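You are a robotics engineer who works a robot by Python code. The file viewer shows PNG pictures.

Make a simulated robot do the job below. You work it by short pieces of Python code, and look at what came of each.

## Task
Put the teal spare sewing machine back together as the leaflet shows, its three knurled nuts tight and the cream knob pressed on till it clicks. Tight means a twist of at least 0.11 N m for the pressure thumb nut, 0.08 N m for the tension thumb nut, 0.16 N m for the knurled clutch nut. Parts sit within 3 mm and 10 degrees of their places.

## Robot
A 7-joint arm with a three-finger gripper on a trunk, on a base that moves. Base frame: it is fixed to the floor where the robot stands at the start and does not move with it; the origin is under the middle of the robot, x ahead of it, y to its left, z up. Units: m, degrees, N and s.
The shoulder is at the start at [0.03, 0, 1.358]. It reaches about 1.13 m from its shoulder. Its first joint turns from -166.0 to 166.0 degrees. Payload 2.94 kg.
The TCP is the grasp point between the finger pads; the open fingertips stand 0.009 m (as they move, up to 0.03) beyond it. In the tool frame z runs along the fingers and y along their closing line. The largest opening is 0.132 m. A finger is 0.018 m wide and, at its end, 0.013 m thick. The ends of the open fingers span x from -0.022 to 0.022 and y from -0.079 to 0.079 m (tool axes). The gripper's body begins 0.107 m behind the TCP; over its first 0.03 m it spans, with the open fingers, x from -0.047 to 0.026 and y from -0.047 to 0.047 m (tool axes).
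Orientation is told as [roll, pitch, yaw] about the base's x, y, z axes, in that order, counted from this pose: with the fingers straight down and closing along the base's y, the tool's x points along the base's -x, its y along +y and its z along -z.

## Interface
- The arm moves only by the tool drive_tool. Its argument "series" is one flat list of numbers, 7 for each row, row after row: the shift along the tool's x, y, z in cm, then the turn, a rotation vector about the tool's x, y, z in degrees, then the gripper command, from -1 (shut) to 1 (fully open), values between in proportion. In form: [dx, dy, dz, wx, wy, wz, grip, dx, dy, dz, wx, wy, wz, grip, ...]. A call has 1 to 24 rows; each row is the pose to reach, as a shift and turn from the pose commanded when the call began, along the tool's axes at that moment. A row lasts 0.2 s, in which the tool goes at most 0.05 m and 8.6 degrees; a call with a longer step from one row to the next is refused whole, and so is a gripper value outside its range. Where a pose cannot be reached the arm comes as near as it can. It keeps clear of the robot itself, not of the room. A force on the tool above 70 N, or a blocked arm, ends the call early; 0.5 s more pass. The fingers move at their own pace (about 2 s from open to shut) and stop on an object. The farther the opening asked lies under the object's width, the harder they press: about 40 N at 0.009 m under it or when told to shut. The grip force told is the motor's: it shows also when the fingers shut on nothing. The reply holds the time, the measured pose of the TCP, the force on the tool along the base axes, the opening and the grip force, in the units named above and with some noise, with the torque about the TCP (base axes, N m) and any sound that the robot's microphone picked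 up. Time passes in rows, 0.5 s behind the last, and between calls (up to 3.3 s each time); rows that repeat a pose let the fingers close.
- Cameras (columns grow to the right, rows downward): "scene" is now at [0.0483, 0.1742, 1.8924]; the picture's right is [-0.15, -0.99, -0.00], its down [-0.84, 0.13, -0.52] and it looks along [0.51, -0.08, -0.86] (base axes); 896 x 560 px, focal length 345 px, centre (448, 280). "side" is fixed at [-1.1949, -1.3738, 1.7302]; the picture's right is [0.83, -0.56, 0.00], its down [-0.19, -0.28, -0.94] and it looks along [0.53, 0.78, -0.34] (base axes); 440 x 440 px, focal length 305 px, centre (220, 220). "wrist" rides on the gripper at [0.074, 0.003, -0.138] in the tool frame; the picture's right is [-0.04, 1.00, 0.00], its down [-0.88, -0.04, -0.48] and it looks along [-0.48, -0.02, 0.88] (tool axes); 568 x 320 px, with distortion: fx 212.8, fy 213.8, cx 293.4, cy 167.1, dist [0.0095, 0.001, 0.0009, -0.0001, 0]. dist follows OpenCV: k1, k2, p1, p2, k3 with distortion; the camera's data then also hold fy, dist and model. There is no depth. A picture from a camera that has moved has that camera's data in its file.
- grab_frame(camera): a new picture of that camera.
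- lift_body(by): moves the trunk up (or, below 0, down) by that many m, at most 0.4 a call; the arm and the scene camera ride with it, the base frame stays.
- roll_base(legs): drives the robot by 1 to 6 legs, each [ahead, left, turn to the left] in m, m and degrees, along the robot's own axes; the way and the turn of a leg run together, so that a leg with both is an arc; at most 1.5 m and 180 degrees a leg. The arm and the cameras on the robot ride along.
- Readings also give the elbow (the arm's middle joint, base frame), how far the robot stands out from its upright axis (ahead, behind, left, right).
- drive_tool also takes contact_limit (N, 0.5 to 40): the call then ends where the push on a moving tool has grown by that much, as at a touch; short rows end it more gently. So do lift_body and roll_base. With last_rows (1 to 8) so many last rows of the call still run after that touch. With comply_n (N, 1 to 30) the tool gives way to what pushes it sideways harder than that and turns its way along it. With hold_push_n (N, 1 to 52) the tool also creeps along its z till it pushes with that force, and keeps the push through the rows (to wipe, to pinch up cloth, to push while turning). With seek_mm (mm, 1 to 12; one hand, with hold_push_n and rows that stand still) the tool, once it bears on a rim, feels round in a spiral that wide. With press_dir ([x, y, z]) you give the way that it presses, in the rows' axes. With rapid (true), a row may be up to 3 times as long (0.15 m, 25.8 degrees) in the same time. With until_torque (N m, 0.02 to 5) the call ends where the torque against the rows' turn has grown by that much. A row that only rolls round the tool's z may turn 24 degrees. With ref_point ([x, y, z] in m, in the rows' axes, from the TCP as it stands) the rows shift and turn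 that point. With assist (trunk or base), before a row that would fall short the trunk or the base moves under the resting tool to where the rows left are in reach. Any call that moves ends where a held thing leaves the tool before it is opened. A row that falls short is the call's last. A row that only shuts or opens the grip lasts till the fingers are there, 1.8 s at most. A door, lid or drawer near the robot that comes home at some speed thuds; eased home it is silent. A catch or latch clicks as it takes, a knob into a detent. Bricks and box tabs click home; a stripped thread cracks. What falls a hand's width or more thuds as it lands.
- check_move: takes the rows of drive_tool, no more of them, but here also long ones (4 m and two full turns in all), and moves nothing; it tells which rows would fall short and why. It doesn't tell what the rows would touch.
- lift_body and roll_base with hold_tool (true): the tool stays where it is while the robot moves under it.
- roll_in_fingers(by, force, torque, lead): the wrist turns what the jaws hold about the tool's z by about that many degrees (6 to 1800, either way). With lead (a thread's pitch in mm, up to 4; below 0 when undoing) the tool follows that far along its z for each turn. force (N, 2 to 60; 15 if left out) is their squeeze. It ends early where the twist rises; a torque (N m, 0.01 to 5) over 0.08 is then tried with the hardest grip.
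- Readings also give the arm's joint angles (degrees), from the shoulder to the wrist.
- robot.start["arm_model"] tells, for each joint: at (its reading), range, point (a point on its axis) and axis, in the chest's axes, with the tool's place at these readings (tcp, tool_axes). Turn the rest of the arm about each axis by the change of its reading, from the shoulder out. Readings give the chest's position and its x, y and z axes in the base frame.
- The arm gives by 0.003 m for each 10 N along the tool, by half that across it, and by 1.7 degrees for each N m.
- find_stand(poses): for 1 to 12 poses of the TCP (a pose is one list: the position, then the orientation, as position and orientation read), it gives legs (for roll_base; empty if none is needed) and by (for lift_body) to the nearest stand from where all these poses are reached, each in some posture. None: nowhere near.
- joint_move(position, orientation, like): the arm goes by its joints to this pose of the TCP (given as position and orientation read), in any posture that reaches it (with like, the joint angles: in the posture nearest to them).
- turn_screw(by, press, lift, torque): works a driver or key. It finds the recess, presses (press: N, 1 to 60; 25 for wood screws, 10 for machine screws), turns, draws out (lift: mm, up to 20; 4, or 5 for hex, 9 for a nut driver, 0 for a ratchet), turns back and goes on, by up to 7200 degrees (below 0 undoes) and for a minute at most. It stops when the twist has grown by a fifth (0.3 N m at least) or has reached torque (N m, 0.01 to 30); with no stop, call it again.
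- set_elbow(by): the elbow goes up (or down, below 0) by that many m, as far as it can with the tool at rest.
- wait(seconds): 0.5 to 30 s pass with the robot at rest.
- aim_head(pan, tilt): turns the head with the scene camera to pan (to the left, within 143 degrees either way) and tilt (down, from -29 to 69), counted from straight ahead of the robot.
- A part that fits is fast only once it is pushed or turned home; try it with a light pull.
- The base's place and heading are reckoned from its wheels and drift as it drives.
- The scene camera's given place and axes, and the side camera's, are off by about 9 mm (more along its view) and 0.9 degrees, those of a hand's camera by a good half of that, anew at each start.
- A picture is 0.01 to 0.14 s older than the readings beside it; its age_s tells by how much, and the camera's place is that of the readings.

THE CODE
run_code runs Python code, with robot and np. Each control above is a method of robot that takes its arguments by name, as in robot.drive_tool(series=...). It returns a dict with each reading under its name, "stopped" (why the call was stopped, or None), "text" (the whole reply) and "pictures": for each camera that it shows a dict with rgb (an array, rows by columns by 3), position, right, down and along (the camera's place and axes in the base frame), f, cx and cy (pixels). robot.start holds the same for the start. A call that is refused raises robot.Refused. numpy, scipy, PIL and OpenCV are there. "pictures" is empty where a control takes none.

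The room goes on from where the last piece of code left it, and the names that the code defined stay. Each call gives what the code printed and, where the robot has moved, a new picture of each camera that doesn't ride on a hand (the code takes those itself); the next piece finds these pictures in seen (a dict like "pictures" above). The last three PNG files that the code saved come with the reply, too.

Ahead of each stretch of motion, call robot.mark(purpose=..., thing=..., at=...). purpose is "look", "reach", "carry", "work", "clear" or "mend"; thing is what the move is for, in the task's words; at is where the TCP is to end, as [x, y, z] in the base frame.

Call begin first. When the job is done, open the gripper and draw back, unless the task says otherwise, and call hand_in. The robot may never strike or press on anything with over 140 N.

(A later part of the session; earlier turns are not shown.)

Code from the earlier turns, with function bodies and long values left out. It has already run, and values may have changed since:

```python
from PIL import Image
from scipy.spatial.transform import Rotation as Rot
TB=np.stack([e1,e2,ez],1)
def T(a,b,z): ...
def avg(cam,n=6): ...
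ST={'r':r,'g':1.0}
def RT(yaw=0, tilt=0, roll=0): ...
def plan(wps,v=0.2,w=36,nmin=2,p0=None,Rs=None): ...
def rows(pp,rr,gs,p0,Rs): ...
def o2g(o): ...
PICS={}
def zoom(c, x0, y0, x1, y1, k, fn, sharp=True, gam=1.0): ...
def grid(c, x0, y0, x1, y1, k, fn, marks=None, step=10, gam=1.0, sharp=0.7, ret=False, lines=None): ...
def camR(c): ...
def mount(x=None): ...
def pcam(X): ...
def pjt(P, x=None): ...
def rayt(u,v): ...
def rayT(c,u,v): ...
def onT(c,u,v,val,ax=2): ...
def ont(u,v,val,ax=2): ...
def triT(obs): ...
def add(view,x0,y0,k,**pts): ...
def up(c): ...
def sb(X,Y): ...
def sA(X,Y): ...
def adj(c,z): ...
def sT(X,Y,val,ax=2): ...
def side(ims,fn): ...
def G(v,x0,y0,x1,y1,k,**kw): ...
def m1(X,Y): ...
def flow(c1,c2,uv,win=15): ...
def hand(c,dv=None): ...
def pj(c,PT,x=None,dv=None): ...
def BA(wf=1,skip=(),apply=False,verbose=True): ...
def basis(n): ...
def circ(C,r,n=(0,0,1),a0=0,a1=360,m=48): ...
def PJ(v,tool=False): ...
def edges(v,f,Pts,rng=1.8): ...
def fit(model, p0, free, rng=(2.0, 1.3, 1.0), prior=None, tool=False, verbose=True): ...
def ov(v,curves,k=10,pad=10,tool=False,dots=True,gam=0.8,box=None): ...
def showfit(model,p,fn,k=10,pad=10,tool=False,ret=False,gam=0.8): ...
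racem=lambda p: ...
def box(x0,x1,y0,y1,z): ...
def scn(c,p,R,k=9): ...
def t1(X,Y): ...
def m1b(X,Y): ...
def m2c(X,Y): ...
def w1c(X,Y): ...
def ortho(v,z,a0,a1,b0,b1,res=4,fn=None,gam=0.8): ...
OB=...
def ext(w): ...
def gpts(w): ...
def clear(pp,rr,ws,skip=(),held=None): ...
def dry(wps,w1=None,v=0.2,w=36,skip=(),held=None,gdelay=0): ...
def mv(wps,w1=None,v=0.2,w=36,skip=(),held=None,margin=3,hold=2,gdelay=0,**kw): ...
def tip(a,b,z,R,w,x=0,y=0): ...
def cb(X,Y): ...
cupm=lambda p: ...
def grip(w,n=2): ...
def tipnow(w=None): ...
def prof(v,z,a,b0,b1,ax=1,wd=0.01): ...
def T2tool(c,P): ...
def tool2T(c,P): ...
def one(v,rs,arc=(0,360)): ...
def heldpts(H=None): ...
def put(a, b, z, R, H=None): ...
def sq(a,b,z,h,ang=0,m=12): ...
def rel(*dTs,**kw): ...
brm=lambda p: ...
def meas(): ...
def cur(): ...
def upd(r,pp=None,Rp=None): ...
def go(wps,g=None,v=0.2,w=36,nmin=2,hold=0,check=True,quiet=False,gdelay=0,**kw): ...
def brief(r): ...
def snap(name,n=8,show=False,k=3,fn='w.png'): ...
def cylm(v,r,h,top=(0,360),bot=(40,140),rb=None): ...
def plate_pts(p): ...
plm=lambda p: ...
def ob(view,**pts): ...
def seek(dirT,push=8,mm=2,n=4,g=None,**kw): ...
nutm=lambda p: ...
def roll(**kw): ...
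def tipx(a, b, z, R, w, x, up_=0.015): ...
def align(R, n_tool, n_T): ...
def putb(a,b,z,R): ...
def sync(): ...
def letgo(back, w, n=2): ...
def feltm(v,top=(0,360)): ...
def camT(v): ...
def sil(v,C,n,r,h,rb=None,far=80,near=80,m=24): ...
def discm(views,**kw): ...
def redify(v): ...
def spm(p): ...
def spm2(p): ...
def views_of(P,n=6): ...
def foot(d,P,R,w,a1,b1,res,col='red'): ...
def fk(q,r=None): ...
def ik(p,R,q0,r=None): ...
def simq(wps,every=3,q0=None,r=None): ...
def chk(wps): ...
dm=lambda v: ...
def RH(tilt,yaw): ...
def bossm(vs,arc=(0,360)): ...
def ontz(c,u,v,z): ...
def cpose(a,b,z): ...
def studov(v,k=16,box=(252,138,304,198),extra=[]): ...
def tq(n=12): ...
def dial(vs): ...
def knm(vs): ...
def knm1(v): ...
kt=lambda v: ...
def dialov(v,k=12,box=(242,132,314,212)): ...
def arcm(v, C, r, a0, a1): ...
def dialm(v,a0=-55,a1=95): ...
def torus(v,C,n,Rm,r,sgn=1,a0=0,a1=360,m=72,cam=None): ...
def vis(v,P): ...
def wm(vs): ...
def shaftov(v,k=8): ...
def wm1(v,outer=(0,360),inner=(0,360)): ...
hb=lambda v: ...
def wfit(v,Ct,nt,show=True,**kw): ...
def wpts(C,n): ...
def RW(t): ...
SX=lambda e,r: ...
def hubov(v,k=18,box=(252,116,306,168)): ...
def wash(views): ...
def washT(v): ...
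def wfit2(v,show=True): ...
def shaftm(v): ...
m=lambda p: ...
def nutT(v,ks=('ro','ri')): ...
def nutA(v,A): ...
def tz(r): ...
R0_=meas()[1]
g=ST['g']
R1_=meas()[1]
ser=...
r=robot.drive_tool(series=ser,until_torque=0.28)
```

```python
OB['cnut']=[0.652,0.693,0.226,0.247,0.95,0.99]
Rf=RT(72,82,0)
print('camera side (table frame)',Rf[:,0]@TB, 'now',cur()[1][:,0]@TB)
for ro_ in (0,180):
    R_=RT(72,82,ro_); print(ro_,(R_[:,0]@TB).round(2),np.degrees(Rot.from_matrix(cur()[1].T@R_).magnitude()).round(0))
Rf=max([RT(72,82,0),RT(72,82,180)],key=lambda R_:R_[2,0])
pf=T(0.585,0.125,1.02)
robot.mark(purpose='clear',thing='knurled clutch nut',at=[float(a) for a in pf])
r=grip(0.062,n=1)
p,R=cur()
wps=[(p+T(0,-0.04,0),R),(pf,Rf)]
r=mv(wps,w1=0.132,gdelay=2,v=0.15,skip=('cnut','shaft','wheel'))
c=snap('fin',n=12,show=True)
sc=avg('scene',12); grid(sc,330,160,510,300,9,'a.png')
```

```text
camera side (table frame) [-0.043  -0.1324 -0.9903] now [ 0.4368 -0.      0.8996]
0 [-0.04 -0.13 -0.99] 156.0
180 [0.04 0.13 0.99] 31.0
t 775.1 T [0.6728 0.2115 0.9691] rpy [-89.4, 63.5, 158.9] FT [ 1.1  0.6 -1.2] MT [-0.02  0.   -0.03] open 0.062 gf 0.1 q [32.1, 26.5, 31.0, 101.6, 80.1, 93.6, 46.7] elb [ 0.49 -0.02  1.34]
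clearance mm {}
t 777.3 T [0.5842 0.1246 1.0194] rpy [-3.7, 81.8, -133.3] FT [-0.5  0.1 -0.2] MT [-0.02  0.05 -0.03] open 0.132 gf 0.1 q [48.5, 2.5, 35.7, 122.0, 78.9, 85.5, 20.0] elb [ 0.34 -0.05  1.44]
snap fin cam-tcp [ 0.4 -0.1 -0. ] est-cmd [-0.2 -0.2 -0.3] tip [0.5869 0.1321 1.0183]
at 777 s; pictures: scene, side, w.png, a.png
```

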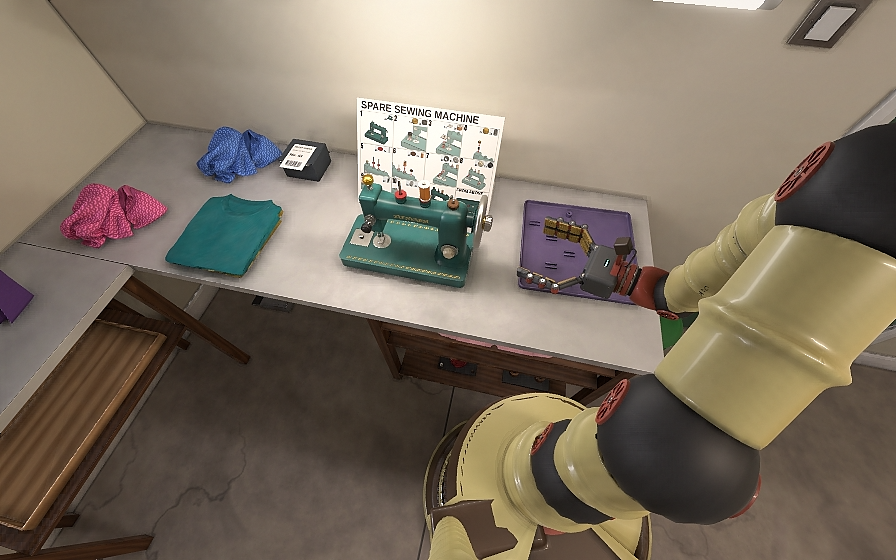

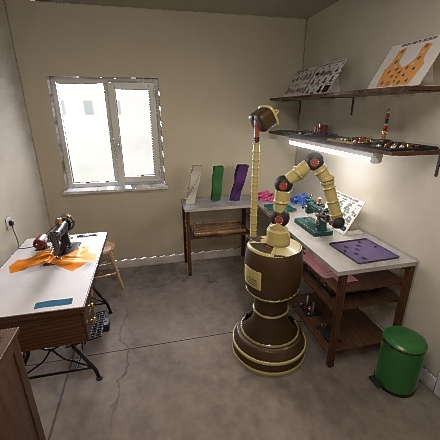

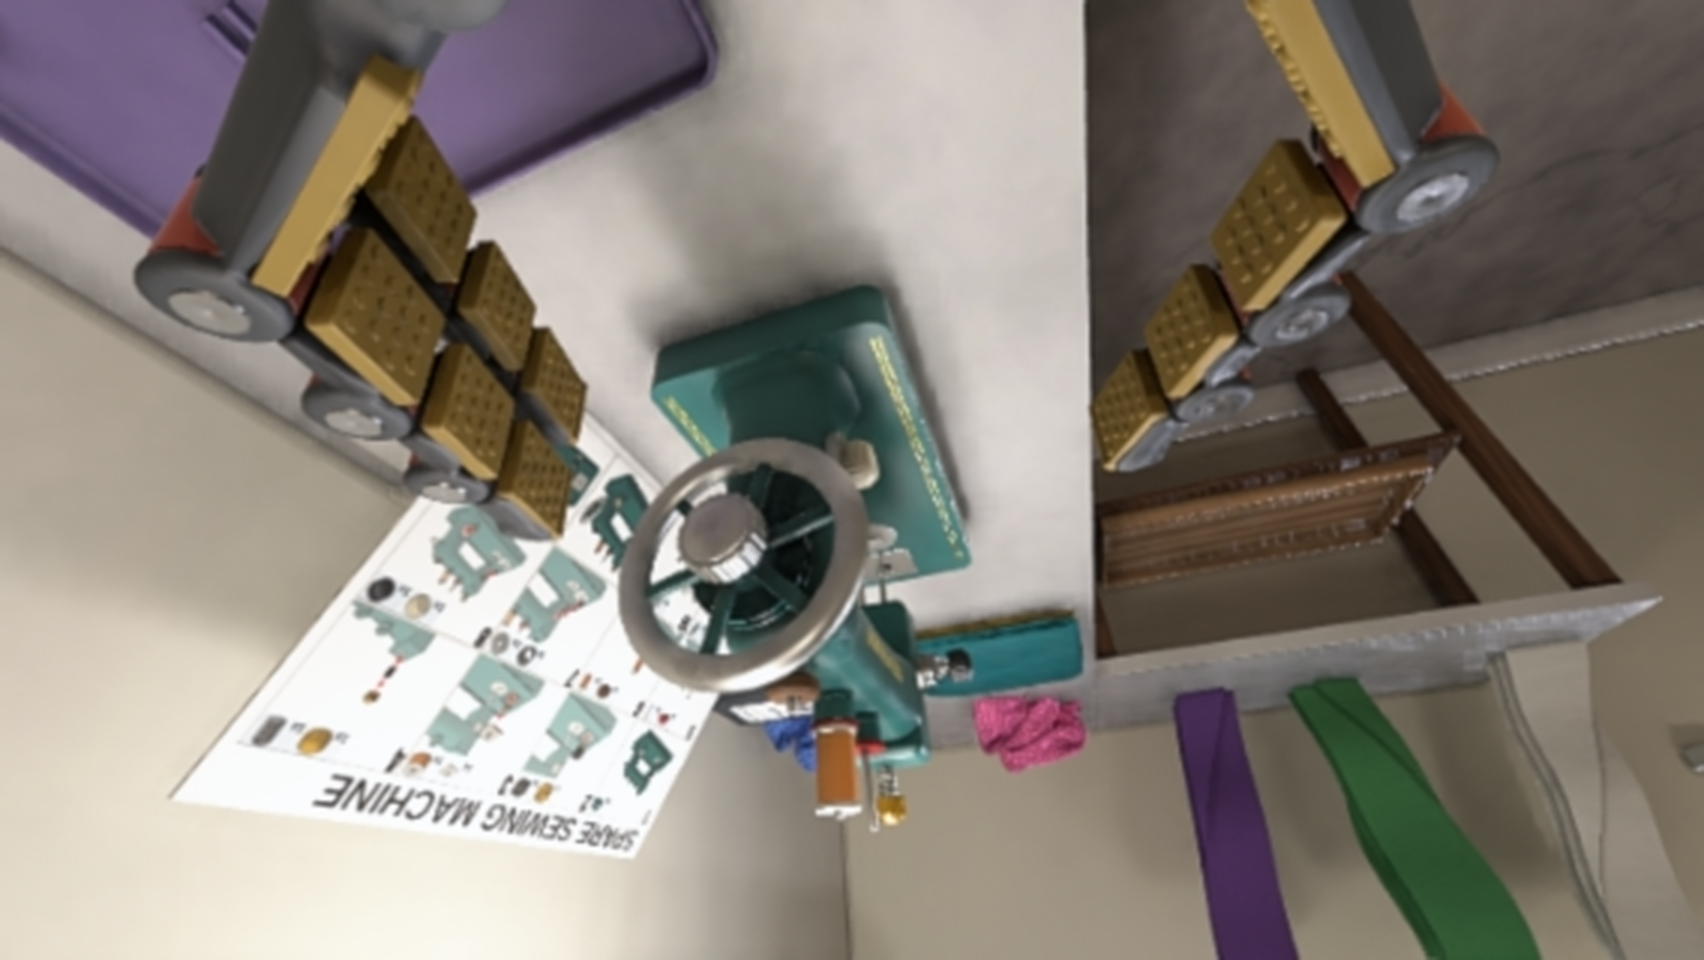

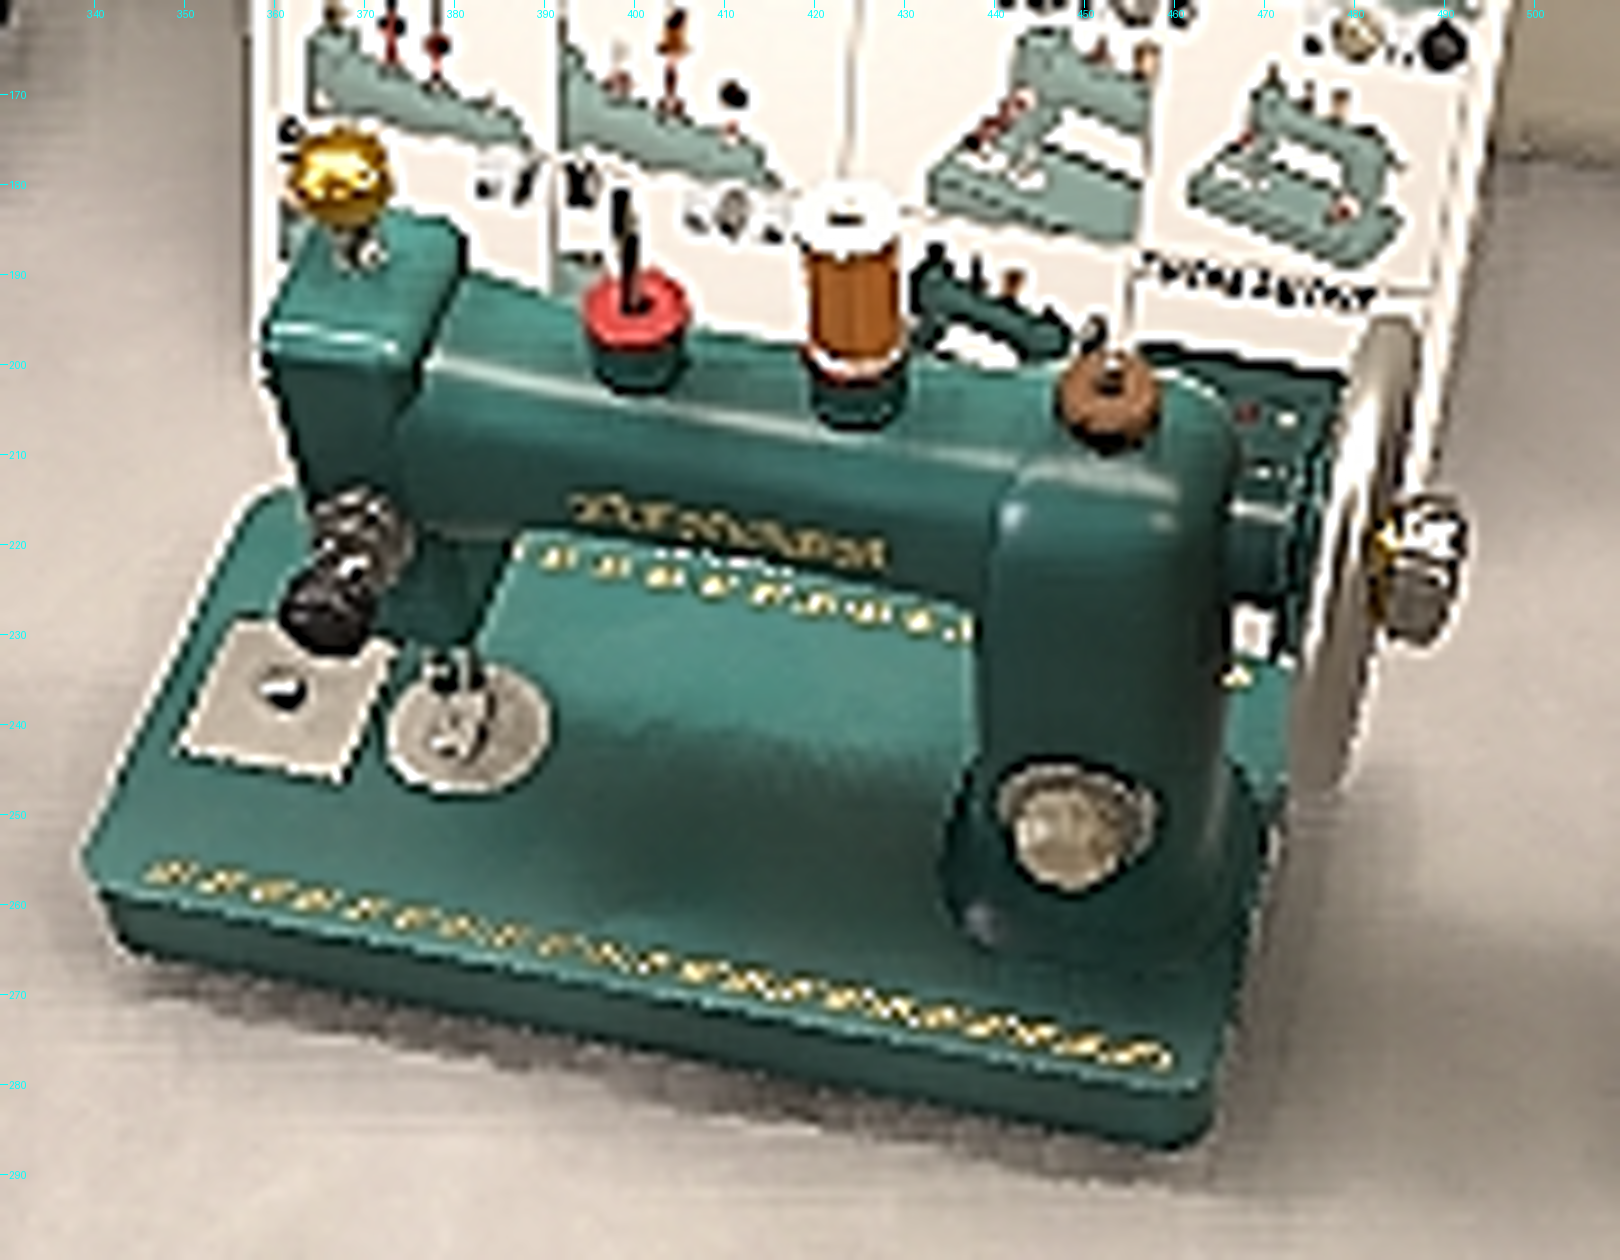

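```python
s0=robot.start['pictures']['side']['rgb']; s1=robot.grab_frame(camera='side')['pictures']['side']['rgb']
side([Image.fromarray(np.asarray(s).astype(np.uint8)).crop((230,130,440,330)).resize((945,900),Image.LANCZOS) for s in (s0,s1)],'a.png')
im=Image.fromarray(up(PICS['fin'])).crop((195,135,345,285)).rotate(180).resize((1200,1200),Image.LANCZOS); im.save('b.png')
```

```text
at 777 s; pictures: a.png, b.png
```

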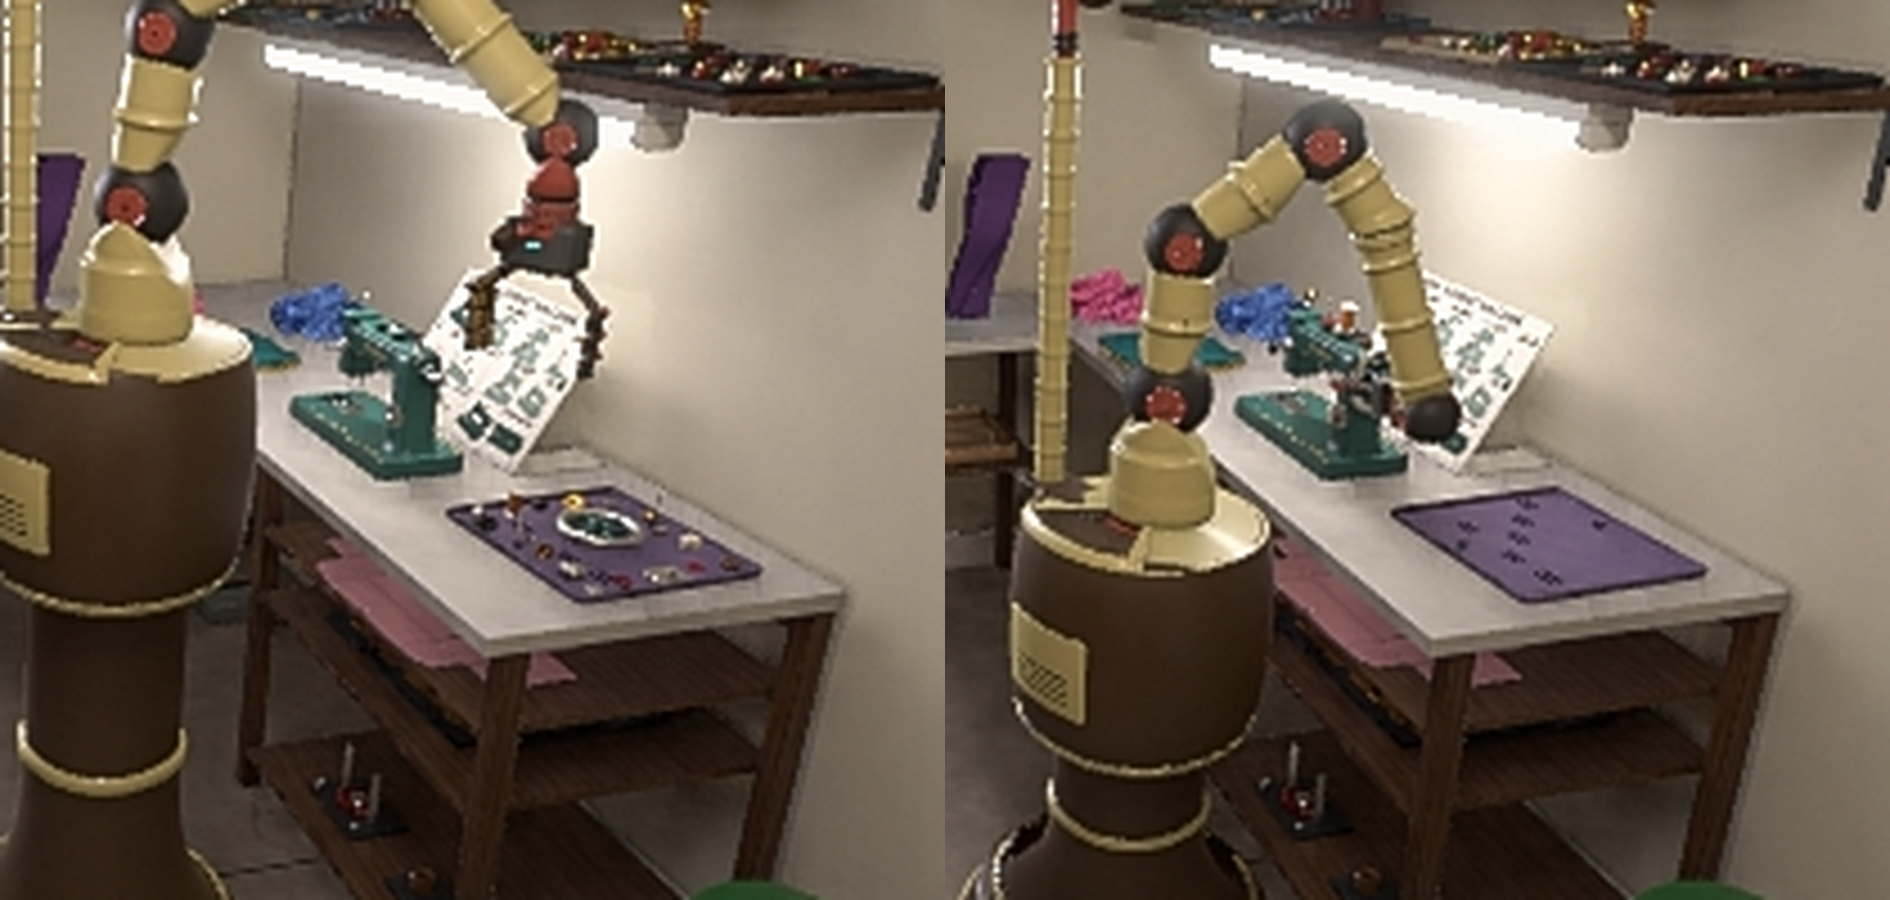

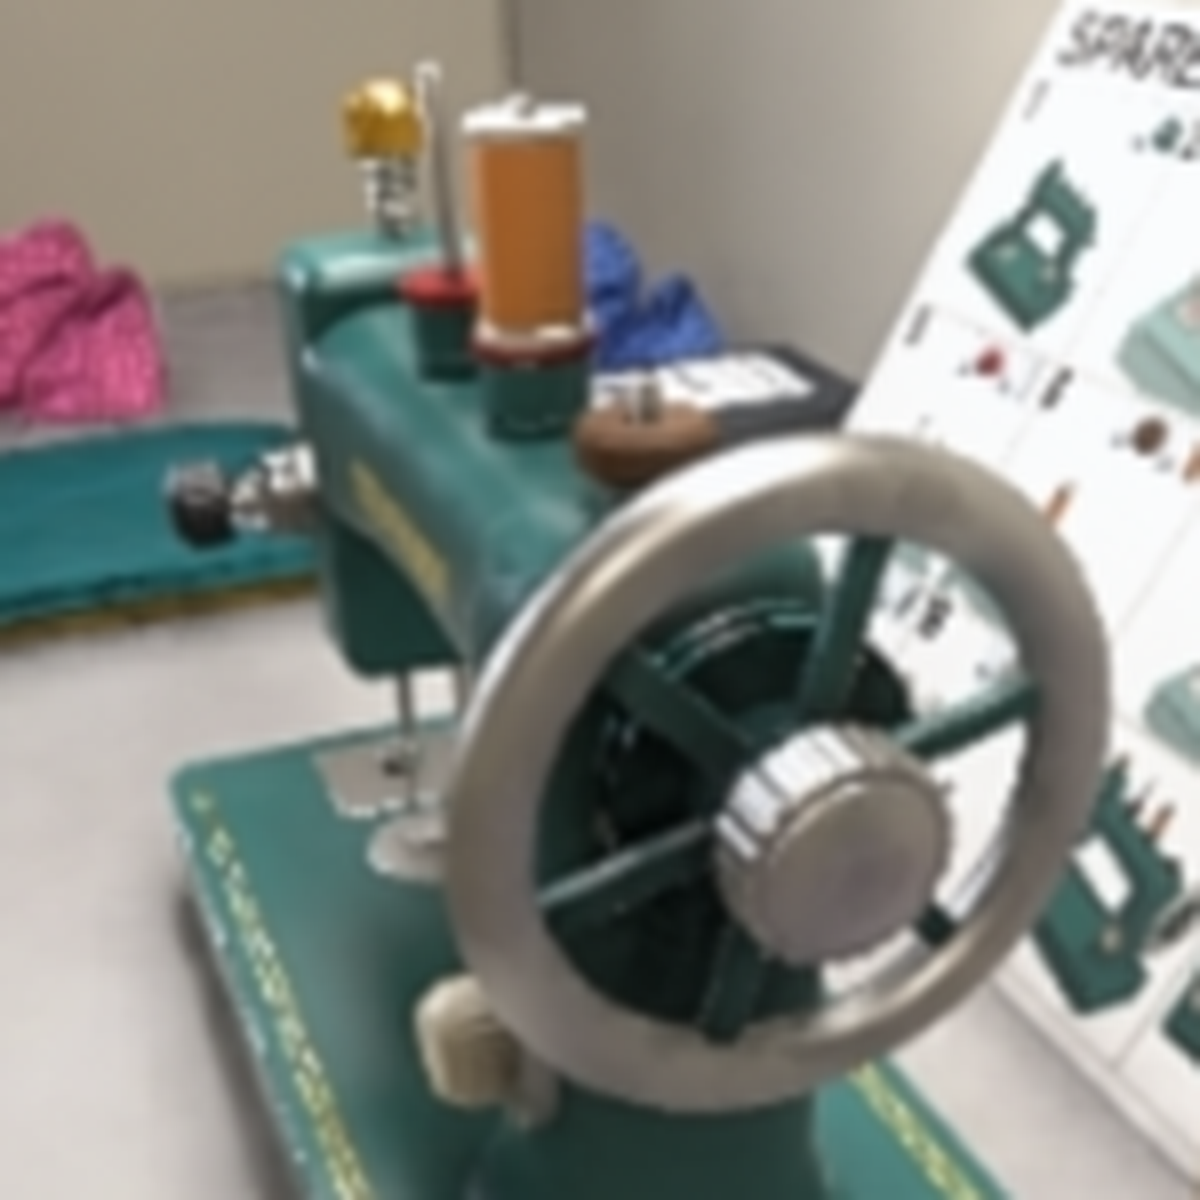

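Request:
hand_in()

```text
Handed in.
```

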